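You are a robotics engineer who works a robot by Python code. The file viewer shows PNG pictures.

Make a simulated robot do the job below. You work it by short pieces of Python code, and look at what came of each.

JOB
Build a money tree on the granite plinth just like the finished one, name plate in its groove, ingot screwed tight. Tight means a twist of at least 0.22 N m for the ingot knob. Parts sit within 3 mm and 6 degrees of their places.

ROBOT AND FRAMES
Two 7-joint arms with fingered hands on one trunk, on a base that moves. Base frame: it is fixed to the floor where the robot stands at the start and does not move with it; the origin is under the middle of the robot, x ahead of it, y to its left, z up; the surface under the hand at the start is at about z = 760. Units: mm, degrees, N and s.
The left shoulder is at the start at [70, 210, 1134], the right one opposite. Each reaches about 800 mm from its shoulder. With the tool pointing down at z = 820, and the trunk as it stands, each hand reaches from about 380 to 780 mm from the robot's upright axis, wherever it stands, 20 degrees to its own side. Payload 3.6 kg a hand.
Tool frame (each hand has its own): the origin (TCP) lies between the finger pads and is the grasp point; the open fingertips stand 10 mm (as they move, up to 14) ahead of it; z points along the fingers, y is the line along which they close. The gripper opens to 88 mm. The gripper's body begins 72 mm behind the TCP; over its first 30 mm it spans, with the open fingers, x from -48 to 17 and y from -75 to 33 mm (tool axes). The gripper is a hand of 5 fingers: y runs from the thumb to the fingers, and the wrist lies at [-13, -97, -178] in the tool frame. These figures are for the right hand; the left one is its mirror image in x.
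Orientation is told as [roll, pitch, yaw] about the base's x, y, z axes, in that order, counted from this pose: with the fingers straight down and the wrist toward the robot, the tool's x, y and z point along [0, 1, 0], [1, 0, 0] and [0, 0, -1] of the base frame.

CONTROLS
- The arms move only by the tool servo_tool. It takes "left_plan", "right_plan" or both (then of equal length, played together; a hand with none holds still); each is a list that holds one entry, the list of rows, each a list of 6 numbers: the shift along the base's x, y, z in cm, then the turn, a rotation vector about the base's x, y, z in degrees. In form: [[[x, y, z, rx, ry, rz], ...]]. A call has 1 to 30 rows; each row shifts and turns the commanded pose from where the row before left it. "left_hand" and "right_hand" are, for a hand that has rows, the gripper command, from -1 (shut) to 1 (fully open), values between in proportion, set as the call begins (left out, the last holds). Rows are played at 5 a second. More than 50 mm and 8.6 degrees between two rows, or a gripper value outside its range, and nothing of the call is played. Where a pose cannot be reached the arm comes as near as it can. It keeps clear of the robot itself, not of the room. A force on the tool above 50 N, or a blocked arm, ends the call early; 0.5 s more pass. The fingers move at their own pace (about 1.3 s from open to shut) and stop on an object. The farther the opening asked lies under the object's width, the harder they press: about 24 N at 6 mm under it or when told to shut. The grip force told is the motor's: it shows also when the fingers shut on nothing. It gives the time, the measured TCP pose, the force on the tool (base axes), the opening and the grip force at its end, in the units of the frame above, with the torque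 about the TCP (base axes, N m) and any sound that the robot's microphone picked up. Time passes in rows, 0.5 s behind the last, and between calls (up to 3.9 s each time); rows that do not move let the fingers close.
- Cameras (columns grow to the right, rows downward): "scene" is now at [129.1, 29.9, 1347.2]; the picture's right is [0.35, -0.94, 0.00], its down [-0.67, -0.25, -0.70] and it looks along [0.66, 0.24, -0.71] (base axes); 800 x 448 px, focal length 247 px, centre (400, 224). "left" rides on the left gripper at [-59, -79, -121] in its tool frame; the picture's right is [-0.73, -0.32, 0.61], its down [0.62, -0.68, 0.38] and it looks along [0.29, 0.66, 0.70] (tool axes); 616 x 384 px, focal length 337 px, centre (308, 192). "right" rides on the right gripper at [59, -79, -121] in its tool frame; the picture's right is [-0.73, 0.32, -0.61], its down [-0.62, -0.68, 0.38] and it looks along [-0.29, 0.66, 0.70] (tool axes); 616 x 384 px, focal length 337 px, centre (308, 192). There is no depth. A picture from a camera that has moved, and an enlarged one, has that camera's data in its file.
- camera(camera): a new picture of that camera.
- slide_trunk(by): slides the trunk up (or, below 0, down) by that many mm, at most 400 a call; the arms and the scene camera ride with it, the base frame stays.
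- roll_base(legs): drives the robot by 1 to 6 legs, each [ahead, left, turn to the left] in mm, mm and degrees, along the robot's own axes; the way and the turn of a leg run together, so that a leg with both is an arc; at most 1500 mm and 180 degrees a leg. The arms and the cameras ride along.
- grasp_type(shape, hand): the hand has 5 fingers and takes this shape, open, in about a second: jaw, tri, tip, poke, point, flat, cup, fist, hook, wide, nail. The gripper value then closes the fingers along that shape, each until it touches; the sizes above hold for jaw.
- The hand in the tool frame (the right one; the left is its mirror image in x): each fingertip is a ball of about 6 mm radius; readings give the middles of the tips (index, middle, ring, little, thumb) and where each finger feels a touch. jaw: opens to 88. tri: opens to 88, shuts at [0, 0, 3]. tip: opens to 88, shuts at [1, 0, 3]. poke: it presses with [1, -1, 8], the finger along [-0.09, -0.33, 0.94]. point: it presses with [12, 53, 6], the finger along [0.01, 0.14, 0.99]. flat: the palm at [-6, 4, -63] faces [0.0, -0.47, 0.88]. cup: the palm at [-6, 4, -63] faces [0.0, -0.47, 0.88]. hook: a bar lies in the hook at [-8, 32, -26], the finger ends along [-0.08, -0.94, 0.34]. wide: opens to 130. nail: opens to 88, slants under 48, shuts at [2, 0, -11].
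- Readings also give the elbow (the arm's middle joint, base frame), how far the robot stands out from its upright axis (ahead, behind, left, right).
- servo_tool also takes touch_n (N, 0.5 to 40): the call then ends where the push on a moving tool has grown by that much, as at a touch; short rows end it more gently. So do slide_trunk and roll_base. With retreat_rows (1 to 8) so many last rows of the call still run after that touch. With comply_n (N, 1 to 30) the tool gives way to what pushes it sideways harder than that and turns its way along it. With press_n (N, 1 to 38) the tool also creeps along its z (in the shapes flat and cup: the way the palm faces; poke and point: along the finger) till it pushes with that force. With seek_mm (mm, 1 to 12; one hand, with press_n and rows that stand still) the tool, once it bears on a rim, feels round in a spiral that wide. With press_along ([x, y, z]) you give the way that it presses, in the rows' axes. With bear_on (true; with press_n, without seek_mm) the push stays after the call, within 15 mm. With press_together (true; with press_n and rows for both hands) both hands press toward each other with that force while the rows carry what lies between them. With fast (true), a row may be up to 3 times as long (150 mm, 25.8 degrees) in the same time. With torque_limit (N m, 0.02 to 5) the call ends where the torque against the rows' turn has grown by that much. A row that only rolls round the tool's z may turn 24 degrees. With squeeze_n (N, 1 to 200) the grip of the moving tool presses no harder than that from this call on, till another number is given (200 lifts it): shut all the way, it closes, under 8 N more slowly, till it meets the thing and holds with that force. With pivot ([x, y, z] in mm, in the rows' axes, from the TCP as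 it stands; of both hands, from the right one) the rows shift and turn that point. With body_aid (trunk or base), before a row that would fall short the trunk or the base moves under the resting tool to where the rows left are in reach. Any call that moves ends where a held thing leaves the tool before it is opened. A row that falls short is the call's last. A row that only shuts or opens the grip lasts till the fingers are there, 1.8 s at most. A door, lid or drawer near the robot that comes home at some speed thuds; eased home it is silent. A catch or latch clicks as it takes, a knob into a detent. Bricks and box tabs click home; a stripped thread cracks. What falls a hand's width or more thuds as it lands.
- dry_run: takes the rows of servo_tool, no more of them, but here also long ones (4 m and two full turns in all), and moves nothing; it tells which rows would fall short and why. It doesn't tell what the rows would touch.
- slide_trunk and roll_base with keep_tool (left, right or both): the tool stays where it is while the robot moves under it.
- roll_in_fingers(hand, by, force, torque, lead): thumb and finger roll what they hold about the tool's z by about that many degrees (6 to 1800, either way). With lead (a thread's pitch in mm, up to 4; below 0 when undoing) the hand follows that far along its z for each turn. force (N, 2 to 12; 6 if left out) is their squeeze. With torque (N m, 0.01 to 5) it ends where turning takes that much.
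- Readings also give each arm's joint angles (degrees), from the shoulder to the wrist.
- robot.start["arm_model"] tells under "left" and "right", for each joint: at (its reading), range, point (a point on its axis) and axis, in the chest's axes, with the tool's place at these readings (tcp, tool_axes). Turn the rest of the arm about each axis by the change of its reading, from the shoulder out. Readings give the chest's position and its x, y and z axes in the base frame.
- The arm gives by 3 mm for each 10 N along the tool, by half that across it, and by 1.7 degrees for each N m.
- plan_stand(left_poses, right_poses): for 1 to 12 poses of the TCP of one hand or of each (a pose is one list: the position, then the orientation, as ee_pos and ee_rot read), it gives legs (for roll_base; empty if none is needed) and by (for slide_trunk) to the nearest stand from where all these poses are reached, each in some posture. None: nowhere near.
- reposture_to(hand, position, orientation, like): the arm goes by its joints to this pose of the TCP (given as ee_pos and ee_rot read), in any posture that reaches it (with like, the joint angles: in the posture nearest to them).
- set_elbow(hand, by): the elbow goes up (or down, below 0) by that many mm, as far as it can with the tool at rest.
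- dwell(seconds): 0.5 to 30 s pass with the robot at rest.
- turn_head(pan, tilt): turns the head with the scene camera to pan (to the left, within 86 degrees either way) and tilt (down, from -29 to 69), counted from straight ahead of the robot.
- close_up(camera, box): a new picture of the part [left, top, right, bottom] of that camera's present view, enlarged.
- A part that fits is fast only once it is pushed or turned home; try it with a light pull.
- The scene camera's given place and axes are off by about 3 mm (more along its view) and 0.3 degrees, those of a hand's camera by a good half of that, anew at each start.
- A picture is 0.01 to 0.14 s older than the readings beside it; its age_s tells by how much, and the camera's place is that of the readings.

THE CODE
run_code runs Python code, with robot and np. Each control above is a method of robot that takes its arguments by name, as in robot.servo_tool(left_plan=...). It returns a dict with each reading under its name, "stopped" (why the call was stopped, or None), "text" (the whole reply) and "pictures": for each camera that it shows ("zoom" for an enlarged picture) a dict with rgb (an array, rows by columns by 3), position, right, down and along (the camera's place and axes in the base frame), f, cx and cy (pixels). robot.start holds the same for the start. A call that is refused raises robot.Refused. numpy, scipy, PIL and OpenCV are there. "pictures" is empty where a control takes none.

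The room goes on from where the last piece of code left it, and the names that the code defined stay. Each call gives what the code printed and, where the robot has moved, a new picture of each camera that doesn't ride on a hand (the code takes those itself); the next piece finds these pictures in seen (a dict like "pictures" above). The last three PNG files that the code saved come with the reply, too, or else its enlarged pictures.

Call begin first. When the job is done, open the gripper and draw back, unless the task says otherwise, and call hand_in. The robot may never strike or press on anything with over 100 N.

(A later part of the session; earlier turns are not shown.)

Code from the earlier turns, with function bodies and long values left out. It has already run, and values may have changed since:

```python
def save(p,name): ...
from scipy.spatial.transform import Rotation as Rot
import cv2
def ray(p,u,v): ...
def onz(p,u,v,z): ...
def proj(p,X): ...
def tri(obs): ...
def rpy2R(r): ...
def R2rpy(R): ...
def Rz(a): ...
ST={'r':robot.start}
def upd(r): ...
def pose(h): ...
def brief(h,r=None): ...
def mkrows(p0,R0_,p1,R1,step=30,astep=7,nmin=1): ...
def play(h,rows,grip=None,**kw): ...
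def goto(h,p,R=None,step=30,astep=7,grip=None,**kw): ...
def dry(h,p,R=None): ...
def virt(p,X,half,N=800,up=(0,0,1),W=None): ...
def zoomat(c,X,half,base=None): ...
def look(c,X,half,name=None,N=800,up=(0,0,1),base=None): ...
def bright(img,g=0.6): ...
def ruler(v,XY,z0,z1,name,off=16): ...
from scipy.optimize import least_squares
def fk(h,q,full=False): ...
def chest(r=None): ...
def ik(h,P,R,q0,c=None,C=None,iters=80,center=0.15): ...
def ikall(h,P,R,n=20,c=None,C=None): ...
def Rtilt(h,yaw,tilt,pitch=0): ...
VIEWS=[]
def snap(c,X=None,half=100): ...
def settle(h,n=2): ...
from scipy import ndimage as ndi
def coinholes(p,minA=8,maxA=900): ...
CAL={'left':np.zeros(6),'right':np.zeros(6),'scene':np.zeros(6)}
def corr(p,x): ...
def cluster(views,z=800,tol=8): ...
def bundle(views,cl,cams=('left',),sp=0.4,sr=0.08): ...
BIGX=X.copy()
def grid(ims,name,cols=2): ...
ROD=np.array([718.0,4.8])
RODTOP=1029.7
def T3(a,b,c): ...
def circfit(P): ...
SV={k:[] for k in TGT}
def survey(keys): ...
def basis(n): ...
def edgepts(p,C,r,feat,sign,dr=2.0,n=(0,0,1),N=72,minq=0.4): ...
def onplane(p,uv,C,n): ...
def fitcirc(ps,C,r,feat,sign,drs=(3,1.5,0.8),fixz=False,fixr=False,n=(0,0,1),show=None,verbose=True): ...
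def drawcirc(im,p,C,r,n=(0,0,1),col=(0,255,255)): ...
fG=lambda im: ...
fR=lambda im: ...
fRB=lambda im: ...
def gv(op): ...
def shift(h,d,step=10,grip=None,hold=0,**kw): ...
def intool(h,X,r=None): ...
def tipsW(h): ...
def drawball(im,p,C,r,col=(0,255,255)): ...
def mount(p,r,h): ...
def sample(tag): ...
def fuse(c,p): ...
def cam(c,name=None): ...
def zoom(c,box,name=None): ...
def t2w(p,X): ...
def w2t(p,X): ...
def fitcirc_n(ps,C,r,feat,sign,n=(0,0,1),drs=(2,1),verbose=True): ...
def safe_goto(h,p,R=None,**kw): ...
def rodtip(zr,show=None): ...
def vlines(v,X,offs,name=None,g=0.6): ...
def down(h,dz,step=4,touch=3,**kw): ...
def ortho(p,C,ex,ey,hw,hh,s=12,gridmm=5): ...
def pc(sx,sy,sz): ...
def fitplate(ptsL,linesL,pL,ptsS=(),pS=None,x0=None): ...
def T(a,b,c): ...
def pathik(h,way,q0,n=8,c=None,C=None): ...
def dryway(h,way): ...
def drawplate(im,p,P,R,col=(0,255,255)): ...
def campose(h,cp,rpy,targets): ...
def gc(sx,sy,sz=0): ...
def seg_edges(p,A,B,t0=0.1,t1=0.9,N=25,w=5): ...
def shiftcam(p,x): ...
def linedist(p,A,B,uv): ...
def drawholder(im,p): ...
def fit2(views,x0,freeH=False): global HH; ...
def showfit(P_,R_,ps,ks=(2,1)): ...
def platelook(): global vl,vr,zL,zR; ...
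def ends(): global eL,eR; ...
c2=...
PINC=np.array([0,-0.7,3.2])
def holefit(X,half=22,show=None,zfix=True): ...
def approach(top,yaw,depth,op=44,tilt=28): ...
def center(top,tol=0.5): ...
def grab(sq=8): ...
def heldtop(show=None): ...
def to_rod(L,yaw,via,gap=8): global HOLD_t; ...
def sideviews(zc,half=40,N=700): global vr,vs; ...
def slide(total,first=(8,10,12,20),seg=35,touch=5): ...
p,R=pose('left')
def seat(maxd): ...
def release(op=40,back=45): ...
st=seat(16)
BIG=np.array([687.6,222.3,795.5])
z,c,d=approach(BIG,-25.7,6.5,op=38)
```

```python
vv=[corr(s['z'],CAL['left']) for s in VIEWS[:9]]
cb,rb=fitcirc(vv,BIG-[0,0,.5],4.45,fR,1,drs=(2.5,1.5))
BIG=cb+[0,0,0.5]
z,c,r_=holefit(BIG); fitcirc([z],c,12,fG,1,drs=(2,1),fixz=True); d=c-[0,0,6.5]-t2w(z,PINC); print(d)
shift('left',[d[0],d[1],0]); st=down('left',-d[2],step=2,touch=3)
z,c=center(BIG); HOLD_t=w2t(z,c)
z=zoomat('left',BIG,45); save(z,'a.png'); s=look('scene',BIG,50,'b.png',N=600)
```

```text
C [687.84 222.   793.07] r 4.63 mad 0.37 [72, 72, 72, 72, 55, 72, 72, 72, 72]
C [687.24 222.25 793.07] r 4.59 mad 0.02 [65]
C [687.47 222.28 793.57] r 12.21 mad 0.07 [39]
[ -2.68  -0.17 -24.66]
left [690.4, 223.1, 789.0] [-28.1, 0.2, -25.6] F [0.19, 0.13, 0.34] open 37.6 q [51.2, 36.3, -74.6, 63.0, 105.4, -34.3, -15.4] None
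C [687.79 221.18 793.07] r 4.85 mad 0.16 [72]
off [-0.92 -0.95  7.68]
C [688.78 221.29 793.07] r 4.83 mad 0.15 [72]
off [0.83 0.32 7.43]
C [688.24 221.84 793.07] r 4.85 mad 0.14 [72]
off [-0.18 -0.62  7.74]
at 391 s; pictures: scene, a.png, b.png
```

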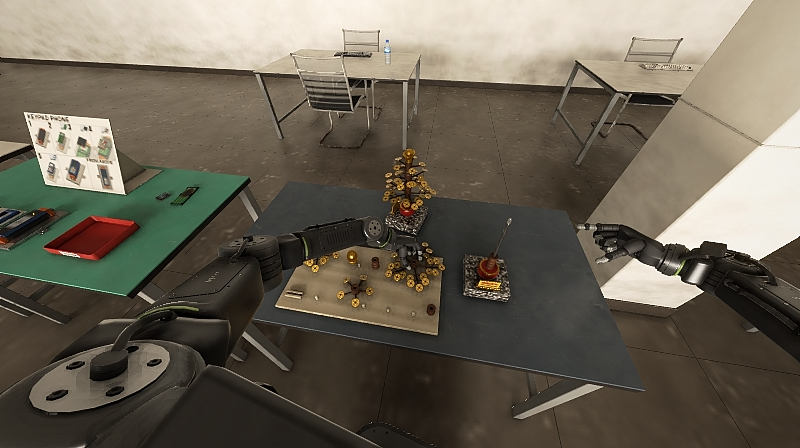

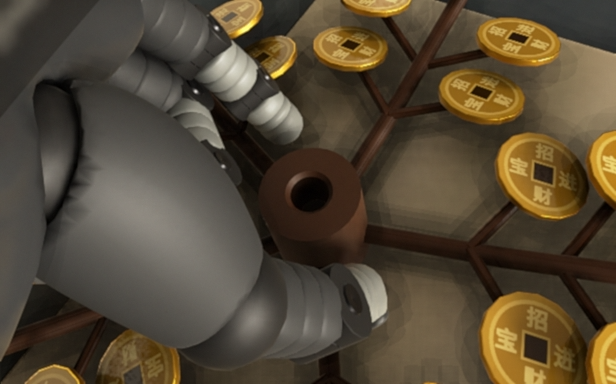

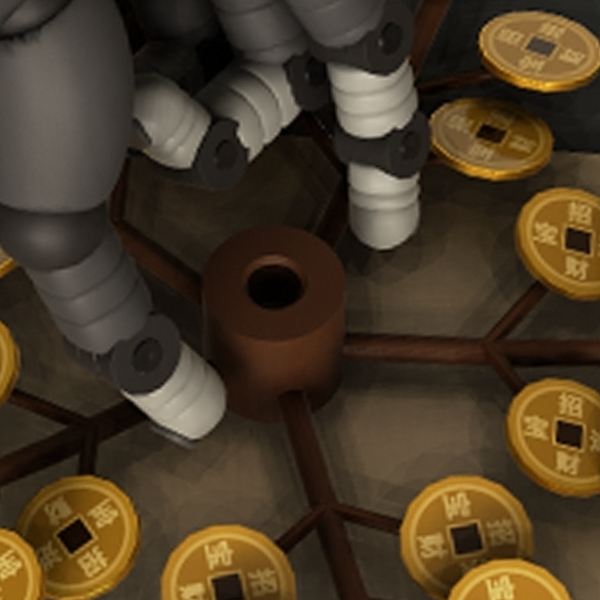

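```python
fL=lambda im: np.log(cv2.GaussianBlur(im[...,0].copy(),(0,0),1.0)+12)
def holefit(X,half=22,show=None):
    z=zoomat('left',X,half); c,r_=fitcirc([z],np.array(X)-[0,0,0.7],4.45,fL,1,drs=(3,1.5,0.8),fixz=True,show=show)
    return z,c+[0,0,0.7],r_
def heldtop(show=None):
    b=cam('left'); X=t2w(b,HOLD_t); z=zoomat('left',X,22,b)
    c,r_=fitcirc([z],X-[0,0,0.7],4.46,fL,1,drs=(3,1.5,0.8),fixz=True,show=show); return z,c+[0,0,0.7]
BIG[2]=796.0
shift('left',[0,0,2],hold=2)
z,c,r_=holefit(BIG,show='a.png'); fitcirc([z],c,12,fG,1,drs=(2,1),fixz=True)
z,c=center(BIG,0.7); HOLD_t=w2t(z,c)
grab(10)
z1=zoomat('left',BIG,70)
r=shift('left',[0,0,20],step=2.5,hold=3); brief('left'); print(r['left_mean force'],r['left_fingertips'][0],r['left_fingertips'][4],r.get('left_touch'))
z2=zoomat('left',BIG+[0,0,20],70); r=upd(robot.dwell(seconds=3)); z3=zoomat('left',BIG+[0,0,20],70); s=look('scene',BIG,100,N=384)
grid([bright(x['rgb']) for x in (z1,z2,z3,s)],'b.png')
```

```text
C [686.88 222.79 795.3 ] r 4.49 mad 0.01 [69]
C [687.07 222.78 796.  ] r 11.99 mad 0.02 [29]
C [686.86 222.79 795.3 ] r 4.44 mad 0.02 [70]
off [-1.18  1.38  7.52]
C [686.21 222.36 795.3 ] r 4.45 mad 0.02 [71]
off [0.34 0.01 6.87]
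left pos [687.1, 222.8, 791.2] rot [-28.1, 0.2, -25.6] F [-0.3, -0.1, -0.5] T [0.01, -0.02, -0.02] open 17.6 grip 10.5 q [51.2, 37.0, -74.8, 64.3, 104.8, -34.0, -14.2] stop None
[-0.14, 0.08, -0.05] [-0.2, 12.9, 3.6] [-0.3, -15.9, 2.8] [[-0.9, 10.4, 3.3], None, None, None, [1.3, -11.6, 2.2]]
left pos [687.7, 223.3, 811.3] rot [-28.1, 0.2, -25.6] F [0.7, -0.3, -2.3] T [-0.02, 0.02, 0.0] open 17.6 grip 9.6 q [54.3, 39.4, -77.8, 68.4, 104.5, -33.6, -10.2] stop None
[-0.14, -0.12, -1.2] [-0.2, 12.9, 3.6] [-0.3, -15.9, 2.8] [[-1.1, 10.3, 3.2], None, None, None, [1.0, -12.0, 1.6]]
at 401 s; pictures: scene, a.png, b.png
```

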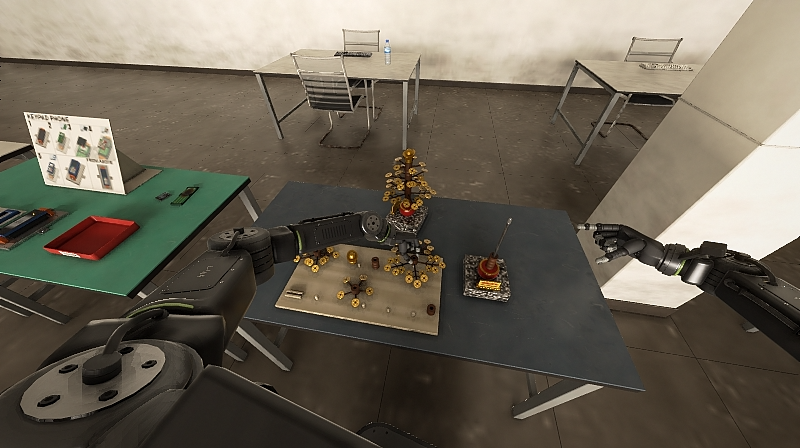

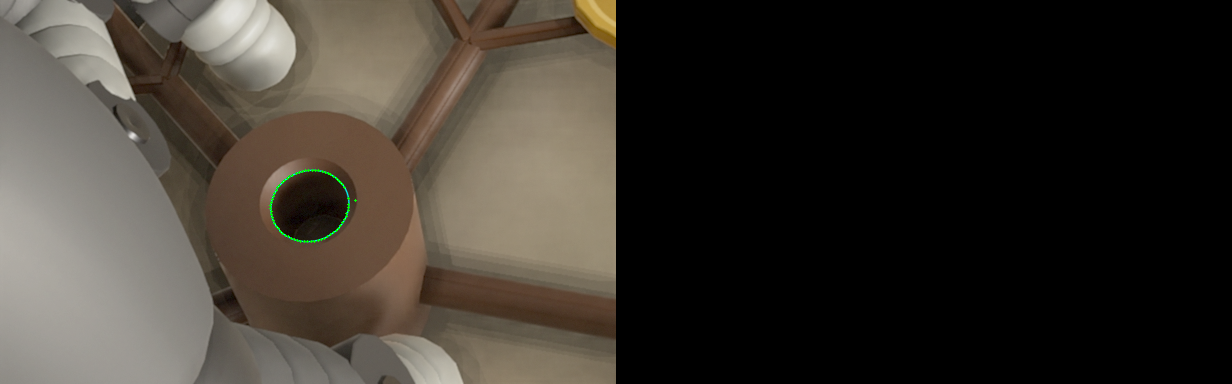

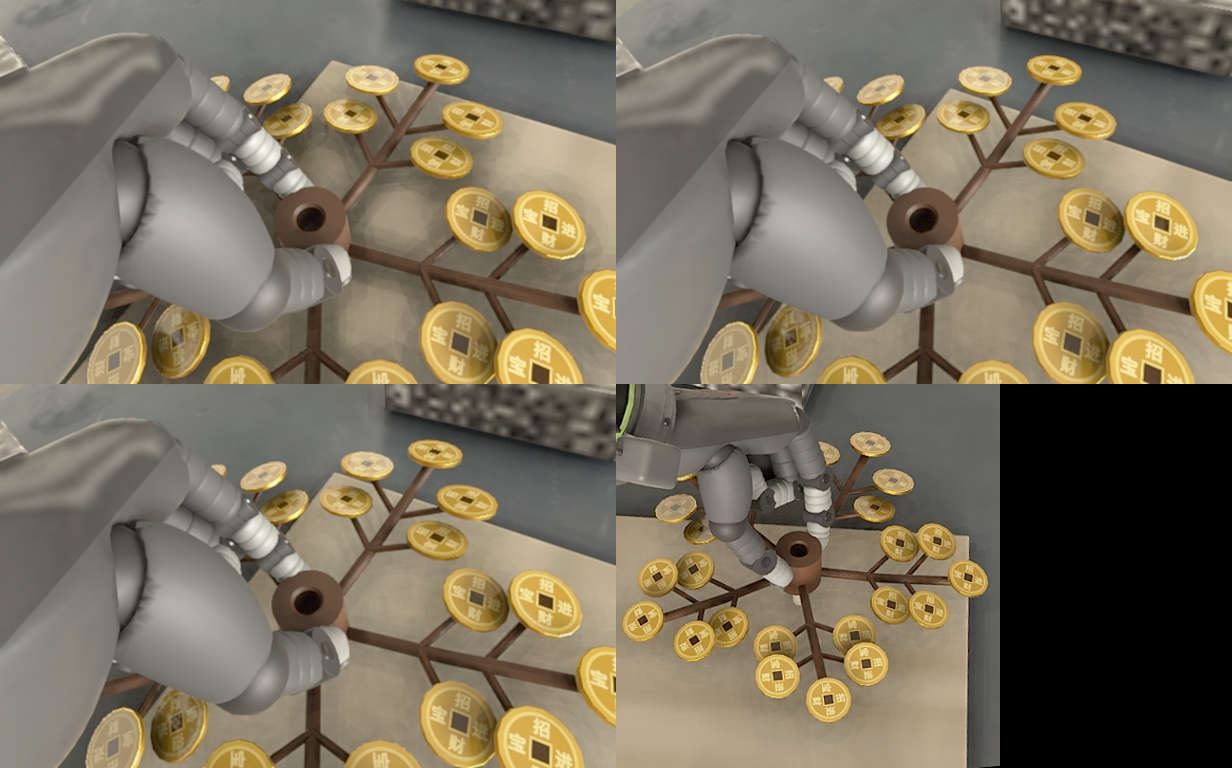

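```python
def sym(rows):
    out=[]
    for r_,a,z_ in rows:
        for k in range(5):
            for sg in ((1,-1) if a else (1,)): out.append([r_*np.cos(np.radians(sg*a+72*k)),r_*np.sin(np.radians(sg*a+72*k)),z_])
    return np.array(out)
for x in BIGX: print(np.linalg.norm(x[:2]-c2).round(1),((np.degrees(np.arctan2(*(x[:2]-c2)[::-1]))-64.3+36)%72-36).round(1),(x[2]-796).round(1),end=' | ')
MBIG=sym([(87.7,0,-6.3),(73.1,17.5,-7.4),(54.6,22.0,-10.35)])
def tierfit(ps,M,C,yaw,show=None,level=False,tol=4.0):
    obs=[coinholes(p,maxA=2500) for p in ps]; x=np.r_[C,0,0,yaw]
    def W(x): return x[:3]+M@(Rot.from_rotvec([x[3],x[4],0],degrees=True).as_matrix()@Rz(x[5])).T
    for it,t in enumerate((tol*1.8,tol,tol/2)):
        pairs=[]
        for i,(p,o) in enumerate(zip(ps,obs)):
            X=W(x); uv=proj(p,X); sc=p['f']/((X-p['position'])@p['along'])
            for u,v,A in o:
                e=np.linalg.norm(uv-(u,v),axis=1)/sc; k=e.argmin()
                if e[k]<t: pairs.append((i,k,u,v,sc[k]))
        def res(x):
            X=W(x); return np.r_[np.concatenate([(proj(ps[i],X[k])-(u,v))/s for i,k,u,v,s in pairs]),(x[:3]-C)*0.15,x[3:5]*(10 if level else 0.02)]
        o=least_squares(res,x,loss='soft_l1',f_scale=0.3); x=o.x
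    print('\ntier',x[:3],'tilt rx,ry',x[3:5],'yaw mod 72: %.1f'%(x[5]%72),'n',len(pairs),'mad %.2f'%np.median(np.abs(o.fun)))
    if show:
        ims=[]
        for p in ps:
            im=bright(p['rgb']).copy()
            for u,v in proj(p,W(x)): cv2.circle(im,(int(u),int(v)),2,(0,255,255),-1)
            ims.append(im)
        grid(ims,show)
    return x
z,c=heldtop(); HOLD_t=w2t(z,c)
zz=zoomat('left',c+z['right']*30,85); x=tierfit([zz],MBIG,c,64.3,'b.png')
safe_goto('left',[660,185,870],step=14)
safe_goto('left',[645,170,1075],Rtilt('left',10.2,28),step=16); settle('left'); brief('left'); print(ST['r'].get('left_touch'))
z,c=heldtop(); HOLD_t=w2t(z,c)
zz=zoomat('left',c+z['right']*30,85); x=tierfit([zz],MBIG,c,28.3,'a.png')
```

```text
Traceback (most recent call last):
  File "code85", line 8, in <module>
    for x in BIGX: print(np.linalg.norm(x[:2]-c2).round(1),((np.degrees(np.arctan2(*(x[:2]-c2)[::-1]))-64.3+36)%72-36).round(1),(x[2]-796).round(1),end=' | ')
                                        ~~~~~^~~
ValueError: operands could not be broadcast together with shapes (2,) (3,)
at 401 s; pictures: none, as the robot has not moved
```

```python
cB=np.array([687.6,222.3])
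for x in BIGX: print(np.linalg.norm(x[:2]-cB).round(1),((np.degrees(np.arctan2(*(x[:2]-cB)[::-1]))-64.3+36)%72-36).round(1),(x[2]-796).round(1),end=' | ')
MBIG=sym([(87.7,0,-6.3),(73.1,17.5,-7.4),(54.6,22.0,-10.35)])
def tierfit(ps,M,C,yaw,show=None,level=False,tol=4.0):
    obs=[coinholes(p,maxA=2500) for p in ps]; x=np.r_[C,0,0,yaw]
    def W(x): return x[:3]+M@(Rot.from_rotvec([x[3],x[4],0],degrees=True).as_matrix()@Rz(x[5])).T
    for it,t in enumerate((tol*1.8,tol,tol/2)):
        pairs=[]
        for i,(p,o) in enumerate(zip(ps,obs)):
            X=W(x); uv=proj(p,X); sc=p['f']/((X-p['position'])@p['along'])
            for u,v,A in o:
                e=np.linalg.norm(uv-(u,v),axis=1)/sc; k=e.argmin()
                if e[k]<t: pairs.append((i,k,u,v,sc[k]))
        def res(x):
            X=W(x); return np.r_[np.concatenate([(proj(ps[i],X[k])-(u,v))/s for i,k,u,v,s in pairs]),(x[:3]-C)*0.15,x[3:5]*(10 if level else 0.02)]
        o=least_squares(res,x,loss='soft_l1',f_scale=0.3); x=o.x
    print('\ntier',x[:3],'tilt rx,ry',x[3:5],'yaw mod 72: %.1f'%(x[5]%72),'n',len(pairs),'mad %.2f'%np.median(np.abs(o.fun)))
    if show:
        ims=[]
        for p in ps:
            im=bright(p['rgb']).copy()
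            for u,v in proj(p,W(x)): cv2.circle(im,(int(u),int(v)),2,(0,255,255),-1)
            ims.append(im)
        grid(ims,show)
    return x
z,c=heldtop(); HOLD_t=w2t(z,c)
zz=zoomat('left',c+z['right']*30,85); x=tierfit([zz],MBIG,c,64.3,'b.png')
safe_goto('left',[660,185,870],step=14)
safe_goto('left',[645,170,1075],Rtilt('left',10.2,28),step=16); settle('left'); brief('left'); print(ST['r'].get('left_touch'))
z,c=heldtop(); HOLD_t=w2t(z,c)
zz=zoomat('left',c+z['right']*30,85); x=tierfit([zz],MBIG,c,28.3,'a.png')
```

```text
87.7 -0.0 -6.5 | 73.1 -17.6 -7.4 | 73.1 17.5 -7.4 | 73.1 17.5 -7.3 | 54.6 21.4 -10.3 | 87.6 -0.0 -6.2 | 73.1 -17.5 -7.6 | 73.1 -17.5 -7.3 | 54.6 -21.5 -10.4 | 73.1 17.5 -7.3 | 87.7 0.0 -6.3 | 73.1 -17.5 -7.5 | C [687.65 222.93 814.3 ] r 4.50 mad 0.02 [66]

tier [687.39 223.17 816.05] tilt rx,ry [0.03 0.94] yaw mod 72: 60.0 n 7 mad 0.04
left pos [646.8, 168.8, 1075.4] rot [-28.1, -0.2, 10.2] F [-0.4, -0.3, -0.8] T [-0.02, 0.01, 0.01] open 16.6 grip 9.8 q [79.0, 49.0, -74.8, 119.2, 52.8, -68.9, 92.6] stop None
[[-1.3, 10.8, 2.2], None, None, None, [1.6, -12.8, 2.0]]
C [ 646.77  167.32 1078.72] r 4.51 mad 0.02 [72]

tier [ 647.62  167.65 1074.82] tilt rx,ry [-5.16  0.18] yaw mod 72: 21.0 n 4 mad 0.10
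at 406 s; pictures: scene, b.png, a.png
```

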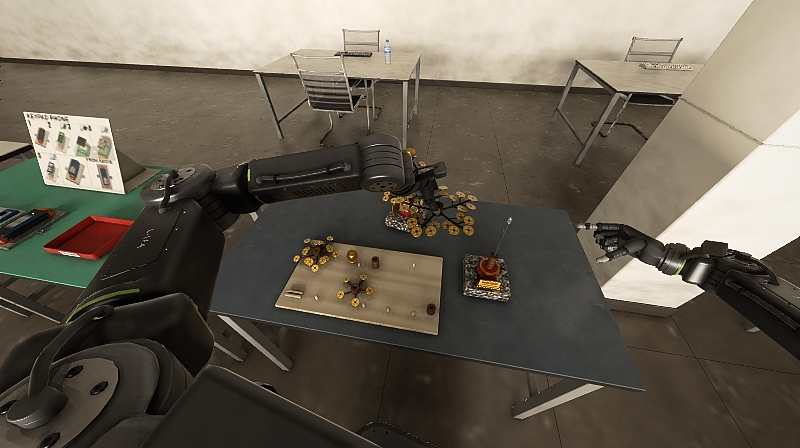

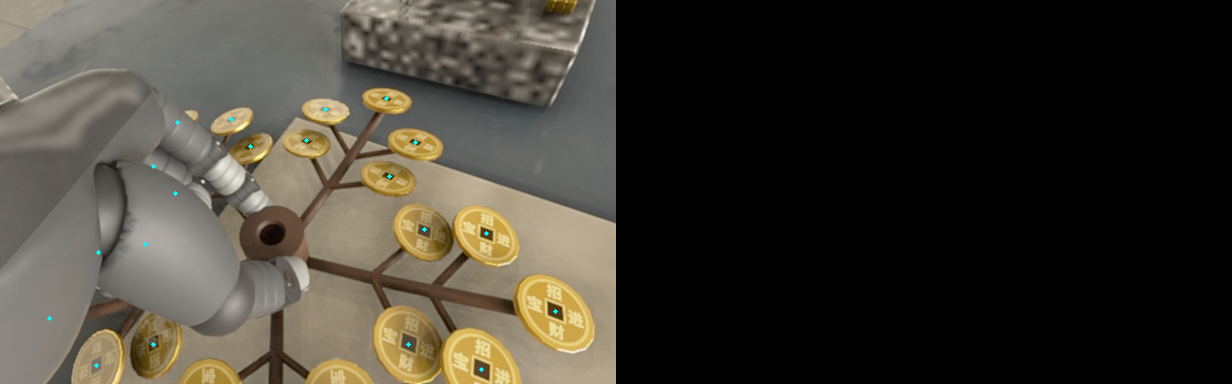

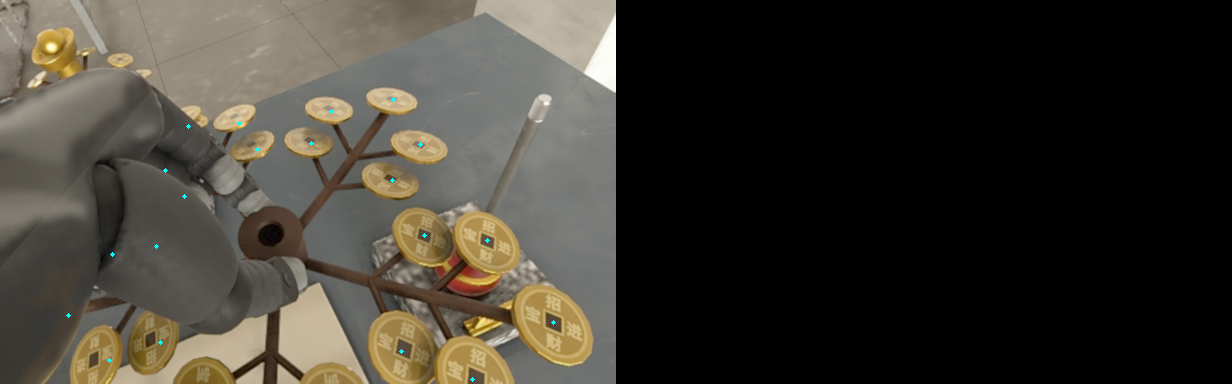

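```python
MBIG=sym([(87.7,0,-6.3),(73.1,17.5,-7.4),(54.6,21.5,-10.35)])
def coinholes(p,minA=8,maxA=2500):
    im=cv2.GaussianBlur(p['rgb'].astype(np.float32),(0,0),0.8); Y=im[...,0]-im[...,2]+0.3*im[...,1]; out=[]
    for th in (45,55,65,75,85,95,110,125):
        lab,n=ndi.label(Y<th)
        for i,sl in enumerate(ndi.find_objects(lab),1):
            m=lab[sl]==i; A=m.sum()
            if A<minA or A>maxA: continue
            if sl[0].start<5 or sl[1].start<5 or sl[0].stop>im.shape[0]-5 or sl[1].stop>im.shape[1]-5: continue
            s2=(slice(sl[0].start-5,sl[0].stop+5),slice(sl[1].start-5,sl[1].stop+5)); m2=lab[s2]==i
            ring=ndi.binary_dilation(m2,iterations=4)&~ndi.binary_dilation(m2,iterations=2)
            c=im[s2][ring].mean(0); con=np.percentile(Y[s2][ring],15)-Y[s2][m2].mean()
            if c[2]>0.68*c[0] or c[1]<0.6*c[0] or con<18: continue
            yy,xx=np.nonzero(m)
            if cv2.contourArea(cv2.convexHull(np.c_[xx,yy].astype(np.int32)))>1.05*A: continue
            out.append((xx.mean()+sl[1].start+.5,yy.mean()+sl[0].start+.5,A))
    res=[]
    for o in out:
        for g in res:
            if np.hypot(g[0][0]-o[0],g[0][1]-o[1])<3: g.append(o); break
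        else: res.append([o])
    return np.array([np.median(g,axis=0) for g in res])
x=tierfit([zz],MBIG,c,23,'a.png')
```

```text
tier [ 646.66  167.35 1079.94] tilt rx,ry [-0.5  -0.58] yaw mod 72: 21.9 n 12 mad 0.03
at 406 s; pictures: a.png
```

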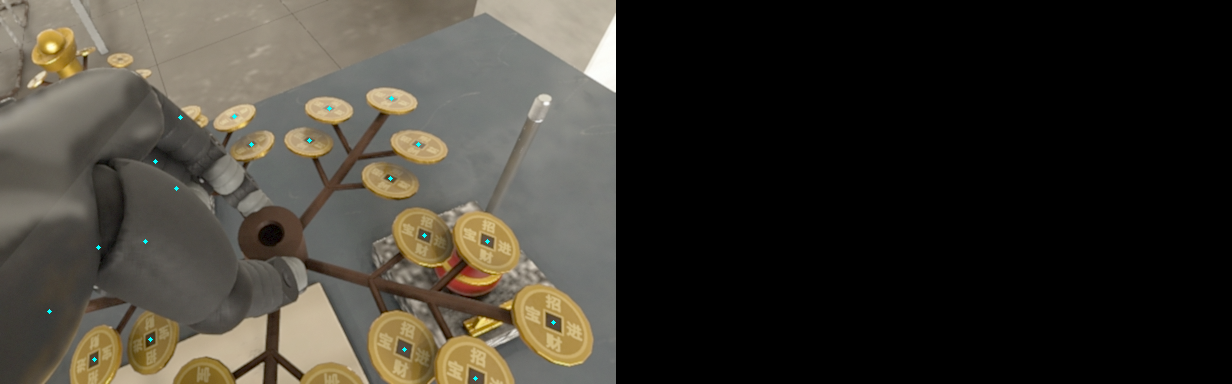

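```python
play('left',[[0.]*6],grip=-1,squeeze_n=8)
R=Rtilt('left',16.7,28)
safe_goto('left',np.r_[ROD+[-1,0],RODTOP+25+14]-R@HOLD_t,R,step=14); settle('left'); brief('left'); print(ST['r'].get('left_touch'),ST['r']['left_fingertips'])
z,c=heldtop(); HOLD_t=w2t(z,c); zz=zoomat('left',c+z['right']*30,85); x=tierfit([zz],MBIG,c,28.3,'b.png')
d=np.r_[ROD+[-0.7,0.6],RODTOP+25+7]-x[:3]; print(d)
shift('left',d,step=3,hold=3)
sideviews(1040,34)
```

```text
left pos [717.5, 5.6, 1065.9] rot [-27.9, -0.1, 16.7] F [0.1, 0.4, -1.8] T [-0.04, -0.03, -0.04] open 16.1 grip 7.7 q [87.4, 14.9, -86.3, 88.9, 47.3, -70.5, 106.2] stop None
[[-0.8, 10.9, 4.0], None, None, None, [0.4, -12.2, 2.1]] [[-0.2, 12.9, 3.6], [7.3, -1.5, -49.3], [21.4, -4.4, -54.4], [31.4, -5.1, -59.1], [-0.2, -16.2, 2.3]]
C [ 718.04    3.59 1069.05] r 4.48 mad 0.03 [72]

tier [ 718.04    3.65 1070.09] tilt rx,ry [-0.98  0.28] yaw mod 72: 28.1 n 13 mad 0.04
[-0.74  1.75 -8.39]
px/mm 10.29 right [ 0.98 -0.18  0.  ] rodoff -0.16
px/mm 10.29 right [-0.21 -0.98  0.  ] rodoff 4.73
at 412 s; pictures: scene, b.png, a.png
```

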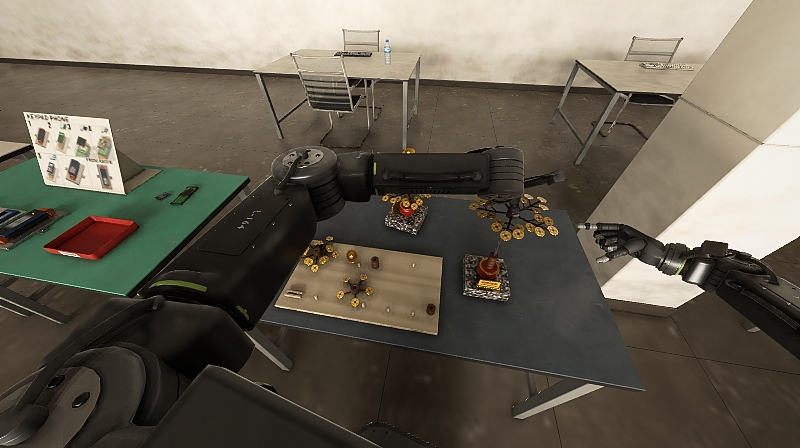

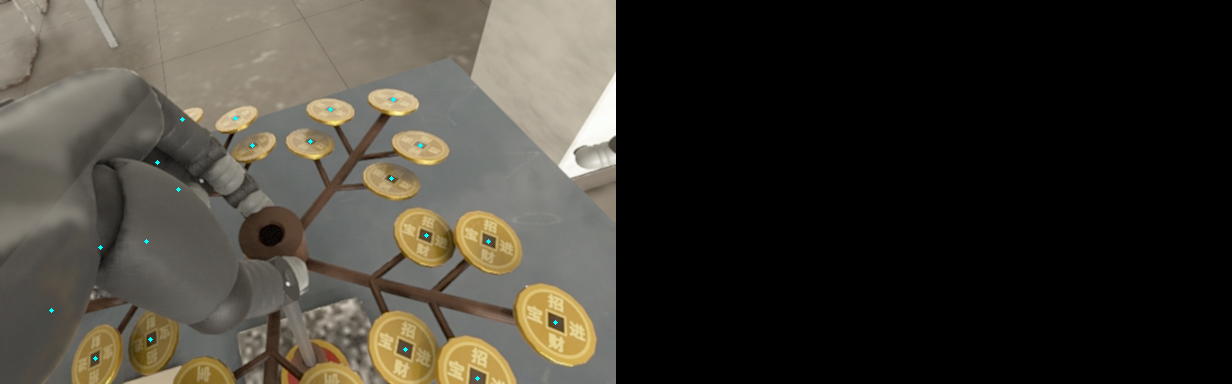

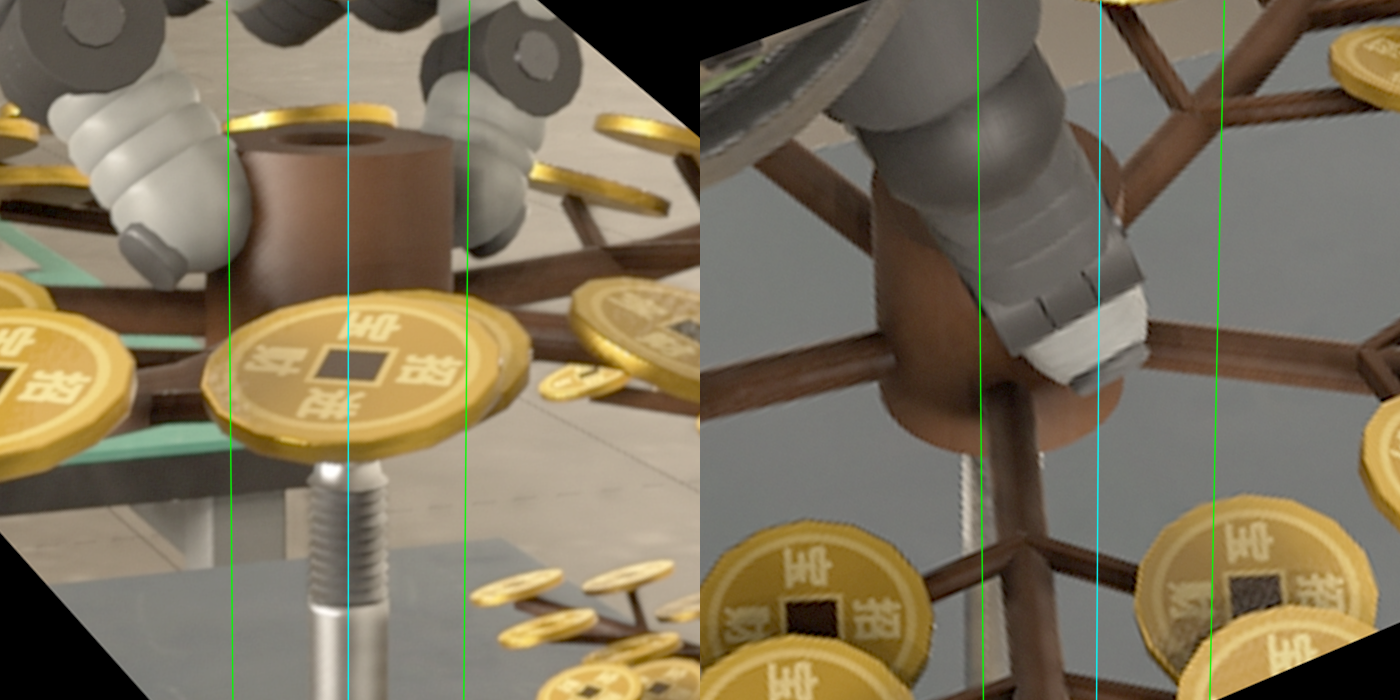

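```python
shift('left',[1.6,-0.45,-3],step=2,hold=3)
sideviews(1040,34)
```

```text
px/mm 10.29 right [ 0.98 -0.18  0.  ] rodoff -0.44
px/mm 10.29 right [-0.21 -0.98  0.  ] rodoff 4.61
at 413 s; pictures: scene, a.png
```

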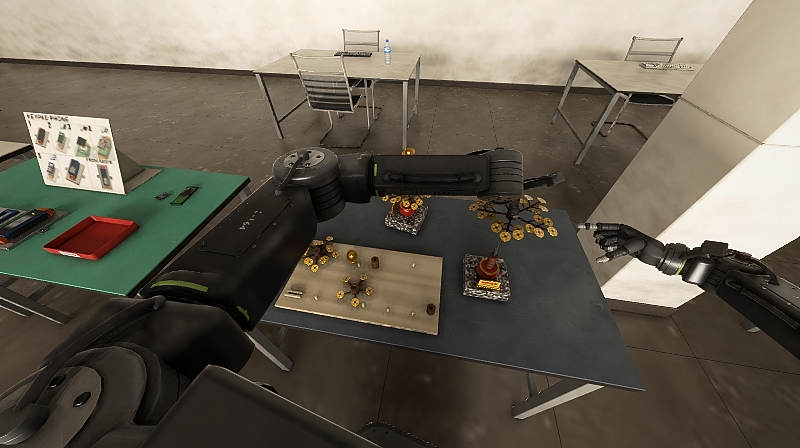

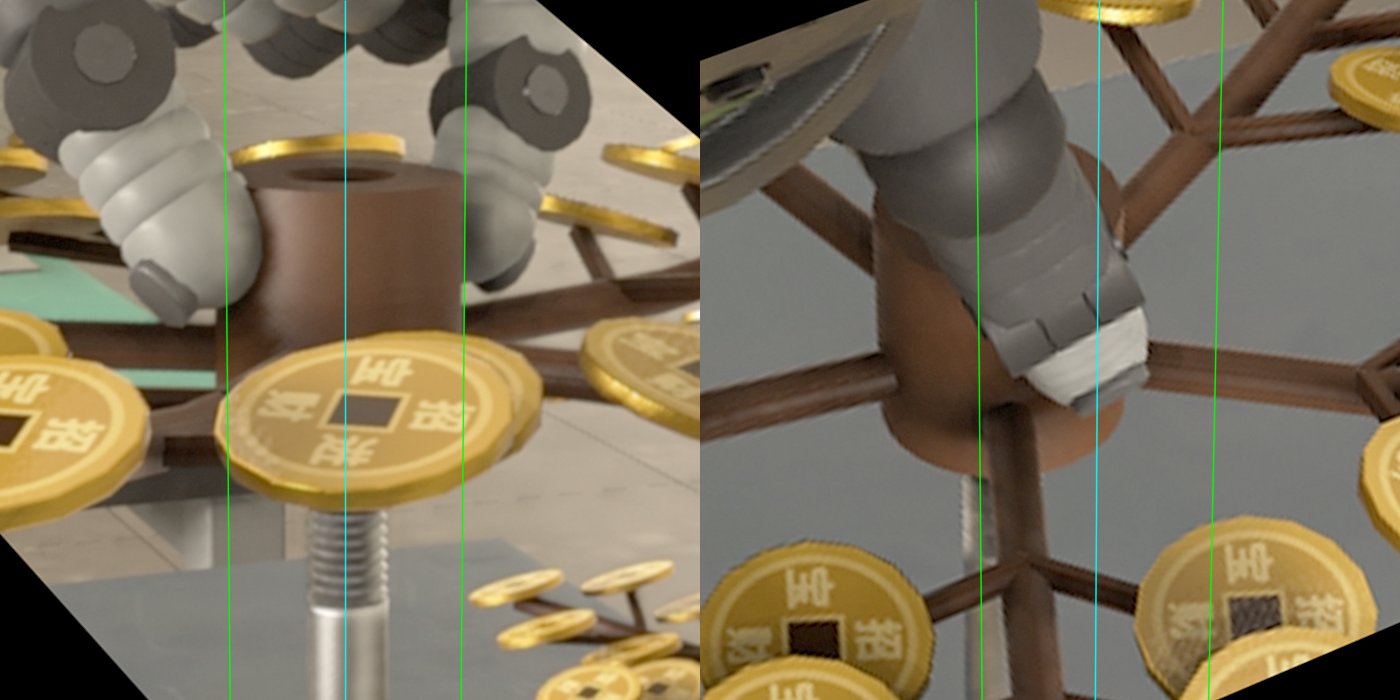

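```python
shift('left',[0.8,-0.15,0],hold=1)
p,R=pose('left'); print(p,dry('left',p+[0,0,-148],R)['text'][:60])
st=slide(133)
b=cam('left','a.png'); c=t2w(b,HOLD_t); zz=zoomat('left',c+b['right']*30,85); x=tierfit([zz],MBIG,c,28.3,'b.png')
```

```text
[ 718.2    7.5 1053.8] every row is in reach
left fingertips at the last pose, as n
left [717.1, 6.9, 1045.7] [-27.9, -0.1, 16.7] F [0.04, 0.01, -1.56] open 17.1 q [85.2, 15.3, -87.1, 89.1, 44.9, -69.3, 107.0] None
left [718.3, 7.0, 1035.9] [-27.9, -0.1, 16.7] F [0.27, 0.17, -1.18] open 17.1 q [84.2, 15.2, -87.5, 88.8, 43.9, -68.6, 107.3] None
left [718.2, 6.5, 1022.9] [-27.9, -0.1, 16.7] F [-0.28, 0.12, -1.13] open 17.1 q [82.9, 15.1, -87.9, 88.5, 42.4, -67.9, 107.8] None
left [718.5, 8.8, 1004.7] [-27.9, -0.1, 16.7] F [-0.43, -0.97, -1.02] open 15.2 q [81.7, 15.1, -89.8, 87.9, 40.9, -65.9, 109.1] None
left [718.2, 6.4, 967.2] [-27.9, -0.1, 16.7] F [-0.18, -0.21, -1.09] open 15.4 q [77.7, 14.5, -91.0, 86.0, 36.6, -63.5, 110.3] None
left [717.4, 7.2, 933.0] [-27.9, -0.1, 16.7] F [0.22, 0.23, -1.42] open 15.4 q [74.2, 13.6, -92.8, 83.3, 32.6, -60.4, 112.0] None
left [717.4, 7.6, 921.3] [-27.9, -0.1, 16.7] F [0.57, 0.32, -1.27] open 15.6 q [72.8, 13.2, -93.0, 82.1, 31.2, -59.4, 112.3] None

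tier [716.72   5.62 925.11] tilt rx,ry [0.25 0.07] yaw mod 72: 24.9 n 11 mad 0.04
at 430 s; pictures: scene, a.png, b.png
```

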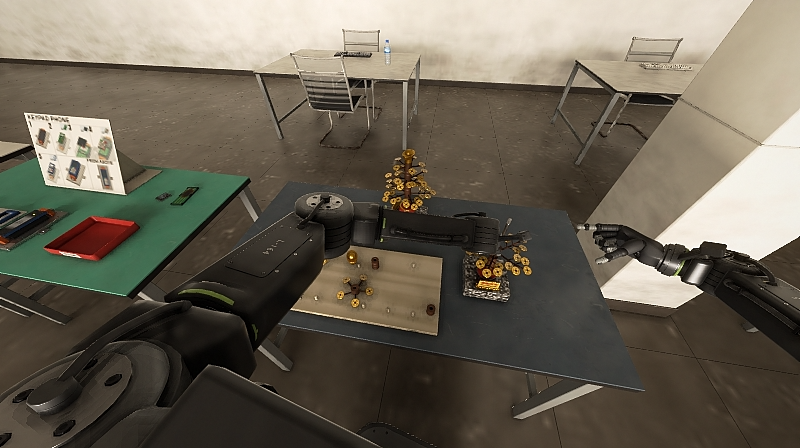

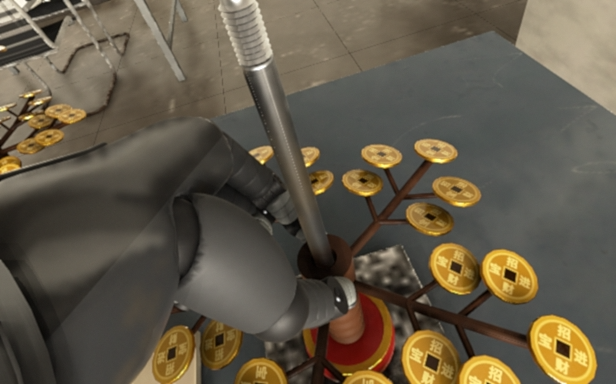

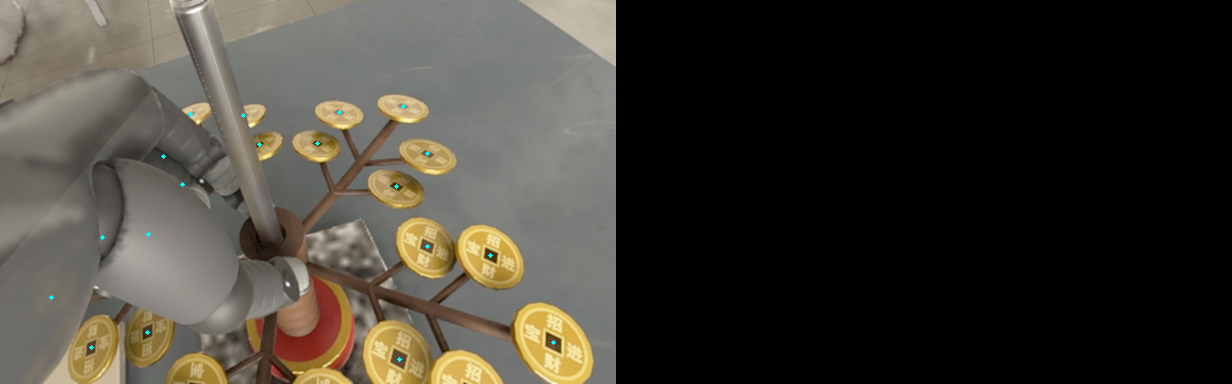

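```python
def turn_about(h,C,deg,b=None,**kw):
    b=b or cam(h); n=int(max(1,np.ceil(abs(deg)/2)))
    return play(h,[[0,0,0,0,0,float(deg/n)]]*n+[[0.]*6],pivot=list(map(float,np.array(C)-b['tp'])),**kw)
def tiernow(M,yaw,top=None,half=85,show='b.png'):
    b=cam('left'); c=t2w(b,HOLD_t) if top is None else np.array(top,float); zz=zoomat('left',c+b['right']*0.35*half,half,b); return tierfit([zz],M,c,yaw,show)
turn_about('left',x[:3],28.4-x[5]%72,zz)
st=seat(14); assert st and ST['r']['left_mean force'][2]>-0.3
x=tiernow(MBIG,28.4)
```

```text
left [717.9, 6.4, 907.6] [-27.8, -0.1, 20.3] F [-0.02, 0.35, 0.26] open 16.9 q [72.1, 11.6, -94.3, 80.5, 29.3, -61.1, 116.6] None
seat [717.9, 6.4, 907.6] [0.45, 0.22, -0.02]
Traceback (most recent call last):
  File "code91", line 8, in <module>
    st=seat(14); assert st and ST['r']['left_mean force'][2]>-0.3
                        ^^^^^^^^^^^^^^^^^^^^^^^^^^^^^^^^^^^^^^^^^
AssertionError
at 435 s; pictures: scene
```

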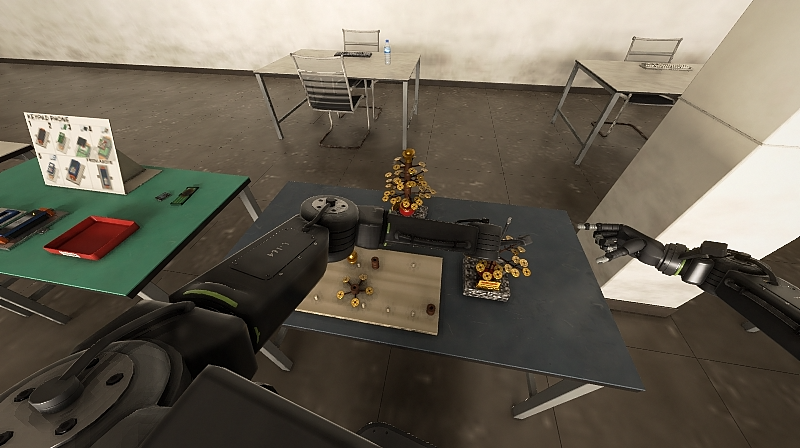

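```python
x=tiernow(MBIG,28.4)
vr=look('right',[*ROD,890],45,'a.png',N=600)
print(ST['r'].get('left_touch'),ST['r']['left_fingertips'])
```

```text
tier [717.66   5.48 911.73] tilt rx,ry [-0.28  0.17] yaw mod 72: 27.3 n 12 mad 0.04
[[0.1, 8.8, 2.6], None, None, None, [0.6, -12.7, 1.6]] [[-0.2, 12.7, 3.0], [7.3, -1.5, -49.3], [21.4, -4.4, -54.4], [31.4, -5.1, -59.1], [0.1, -16.0, 1.7]]
at 435 s; pictures: b.png, a.png
```

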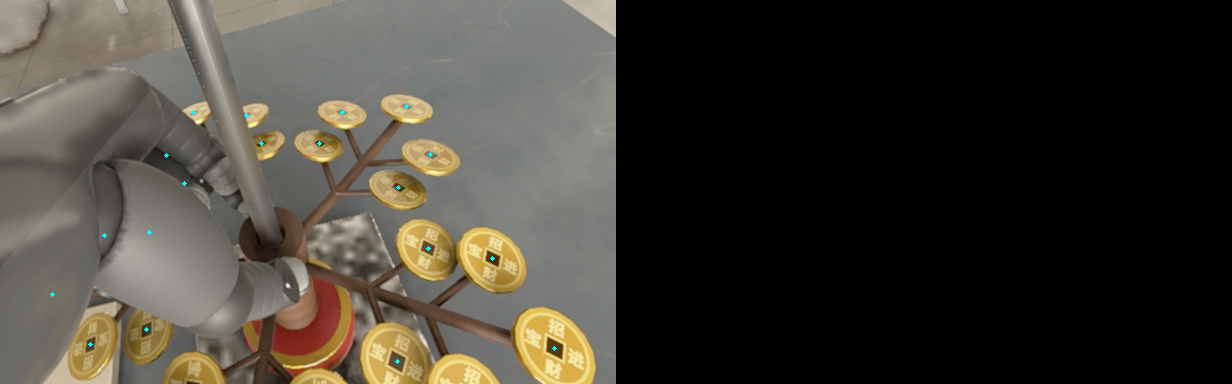

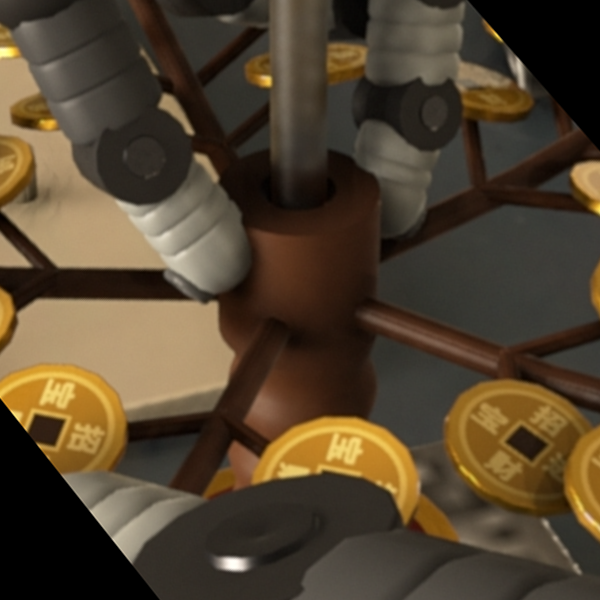

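```python
turn_about('left',x[:3],1.0)
release(op=34,back=45)
x=tiernow(MBIG,28.4,top=[*ROD,912],half=95)
```

```text
33.2 None
left pos [712.1, 27.0, 945.9] rot [-27.8, 0.0, 21.2] F [0.2, 0.7, 0.4] T [0.01, 0.01, 0.02] open 33.2 grip 0.1 q [75.6, 16.4, -92.5, 88.7, 32.5, -66.1, 116.3] stop None

tier [718.55   5.24 911.1 ] tilt rx,ry [-0.27 -0.08] yaw mod 72: 28.3 n 13 mad 0.04
at 440 s; pictures: scene, b.png
```

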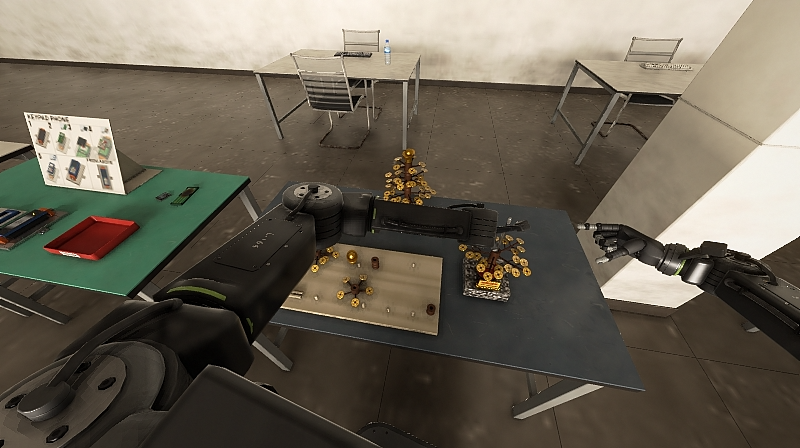

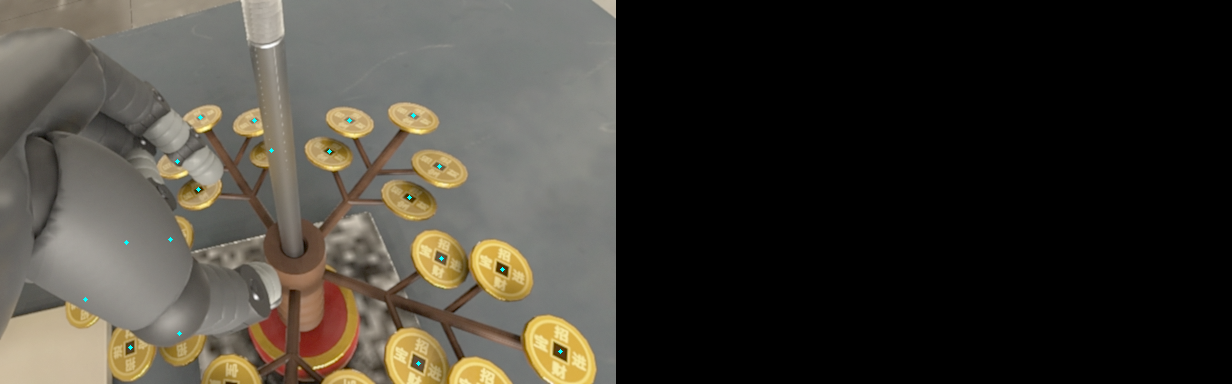

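```python
shift('left',[-15,70,25],step=15)
safe_goto('left',[650,250,950],Rtilt('left',5,28),step=25)
IV=[]; I0=np.array([645,380,805.])
for P,yaw,tilt,pitch in [([640,420,900],0,28,0),([600,440,890],10,20,-15),([660,460,890],-25,35,0)]:
    safe_goto('left',P,Rtilt('left',yaw,tilt,pitch),step=20); settle('left'); brief('left')
    IV.append(zoomat('left',I0,60))
grid([g['rgb'] for g in IV],'a.png')
```

```text
left pos [638.3, 417.2, 899.7] rot [-28.3, 0.0, -0.3] F [-0.3, 0.2, -0.1] T [0.0, 0.01, 0.04] open 33.2 grip 0.0 q [71.6, 73.8, -98.9, 91.7, 109.3, -20.8, 8.6] stop None
left pos [602.6, 443.3, 887.9] rot [-20.1, -14.9, 10.0] F [-0.6, -0.6, 0.2] T [0.01, -0.02, 0.01] open 33.2 grip 0.0 q [43.6, 83.4, -79.0, 109.2, -1.2, -17.8, 108.2] stop None
left pos [657.6, 460.1, 889.3] rot [-34.9, 0.2, -24.7] F [0.6, -0.2, -0.2] T [0.03, -0.03, -0.02] open 33.2 grip 0.0 q [51.8, 55.0, -58.7, 49.0, 126.3, -66.9, -40.5] stop None
at 453 s; pictures: scene, a.png
```

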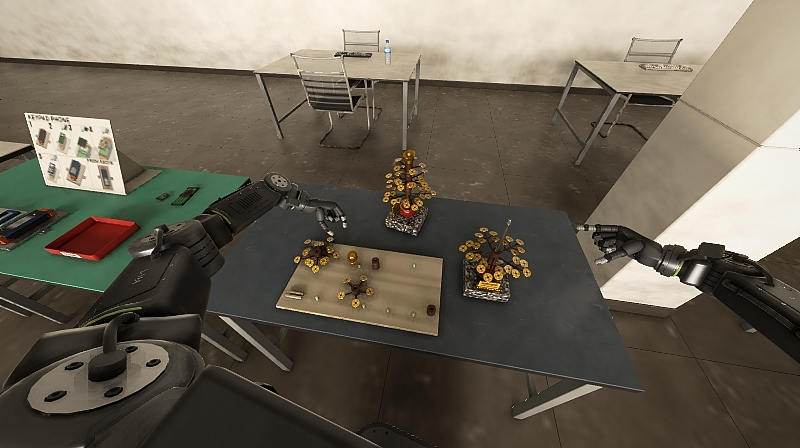

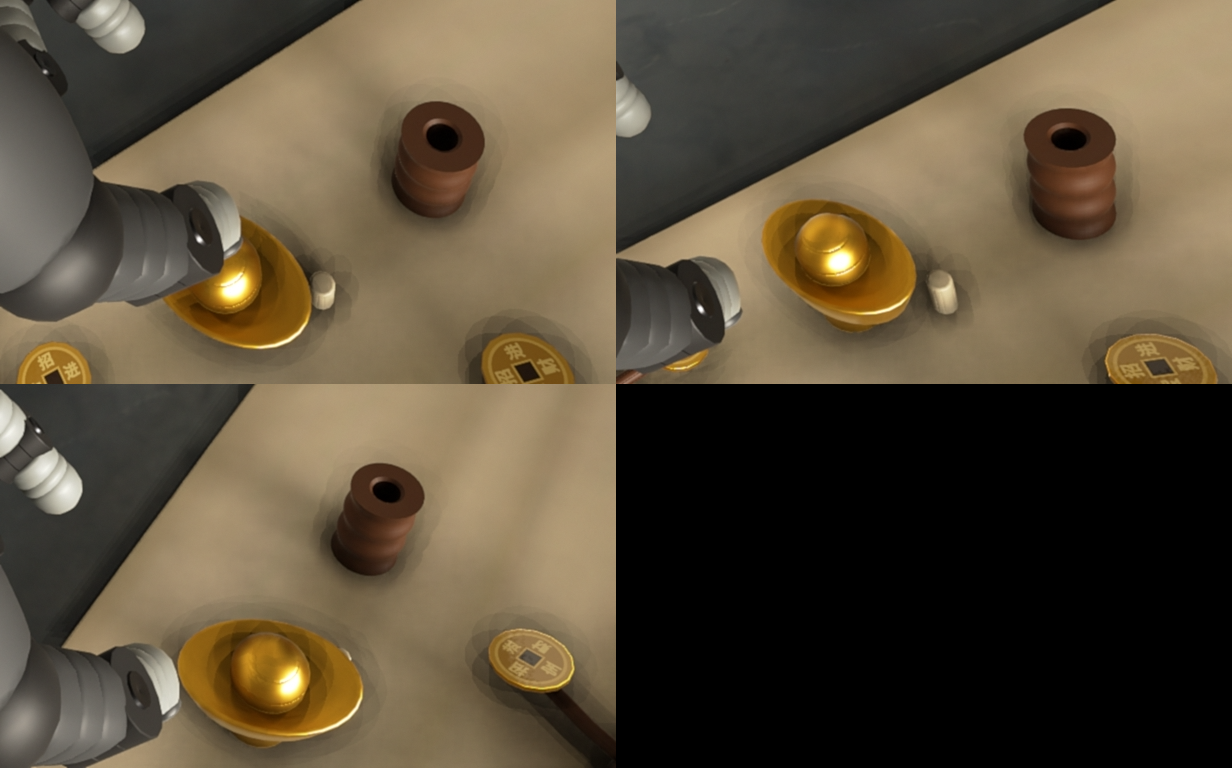

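```python
X0,e=tri([(IV[0],442,135),(IV[1],1069-616,137),(IV[2],387,489-384)]); print(X0,e)
SPM,_=fitcirc(IV,X0,11.5,fG,1,drs=(2,1))
ING,e=tri([(IV[1],832-616,250),(IV[2],270,672-384),(SV['ingot'][2],988-616,1031-768),(SV['ingot'][0],1615-1232,265)]); print('dome centre',ING,e)
safe_goto('left',[650,380,890],Rtilt('left',5,28))
z,c,d=approach(SPM,0,9,op=40)
shift('left',[d[0],d[1],0]); st=down('left',-d[2],step=3,touch=3.5); assert not st
z,c=center(SPM,0.7); HOLD_t=w2t(z,c)
s=look('scene',SPM,60,'b.png',N=600)
```

```text
[644.96 335.59 808.11] [0.81, 0.3, 0.71]
C [644.46 336.3  808.92] r 11.56 mad 0.32 [51, 53, 52]
dome centre [636.67 412.83 802.94] [0.15, 1.14, 0.88, 1.14]
left pos [646.6, 337.9, 827.4] rot [-28.0, 0.1, -0.1] F [0.4, 1.0, -0.5] T [0.0, -0.03, -0.01] open 38.5 grip 0.1 q [48.1, 62.1, -77.6, 91.6, 69.3, -20.7, 41.2] stop None
C [644.73 336.63 808.22] r 4.42 mad 0.01 [72]
delta [ -1.83   0.17 -25.76]
left [644.7, 338.2, 802.6] [-28.0, 0.1, -0.1] F [0.47, -0.12, -0.07] open 38.5 q [46.1, 59.8, -78.4, 87.7, 70.2, -17.6, 38.7] None
C [644.43 336.54 808.22] r 4.41 mad 0.02 [72]
off [ 0.08 -0.05  8.82]
at 461 s; pictures: scene, a.png, b.png
```

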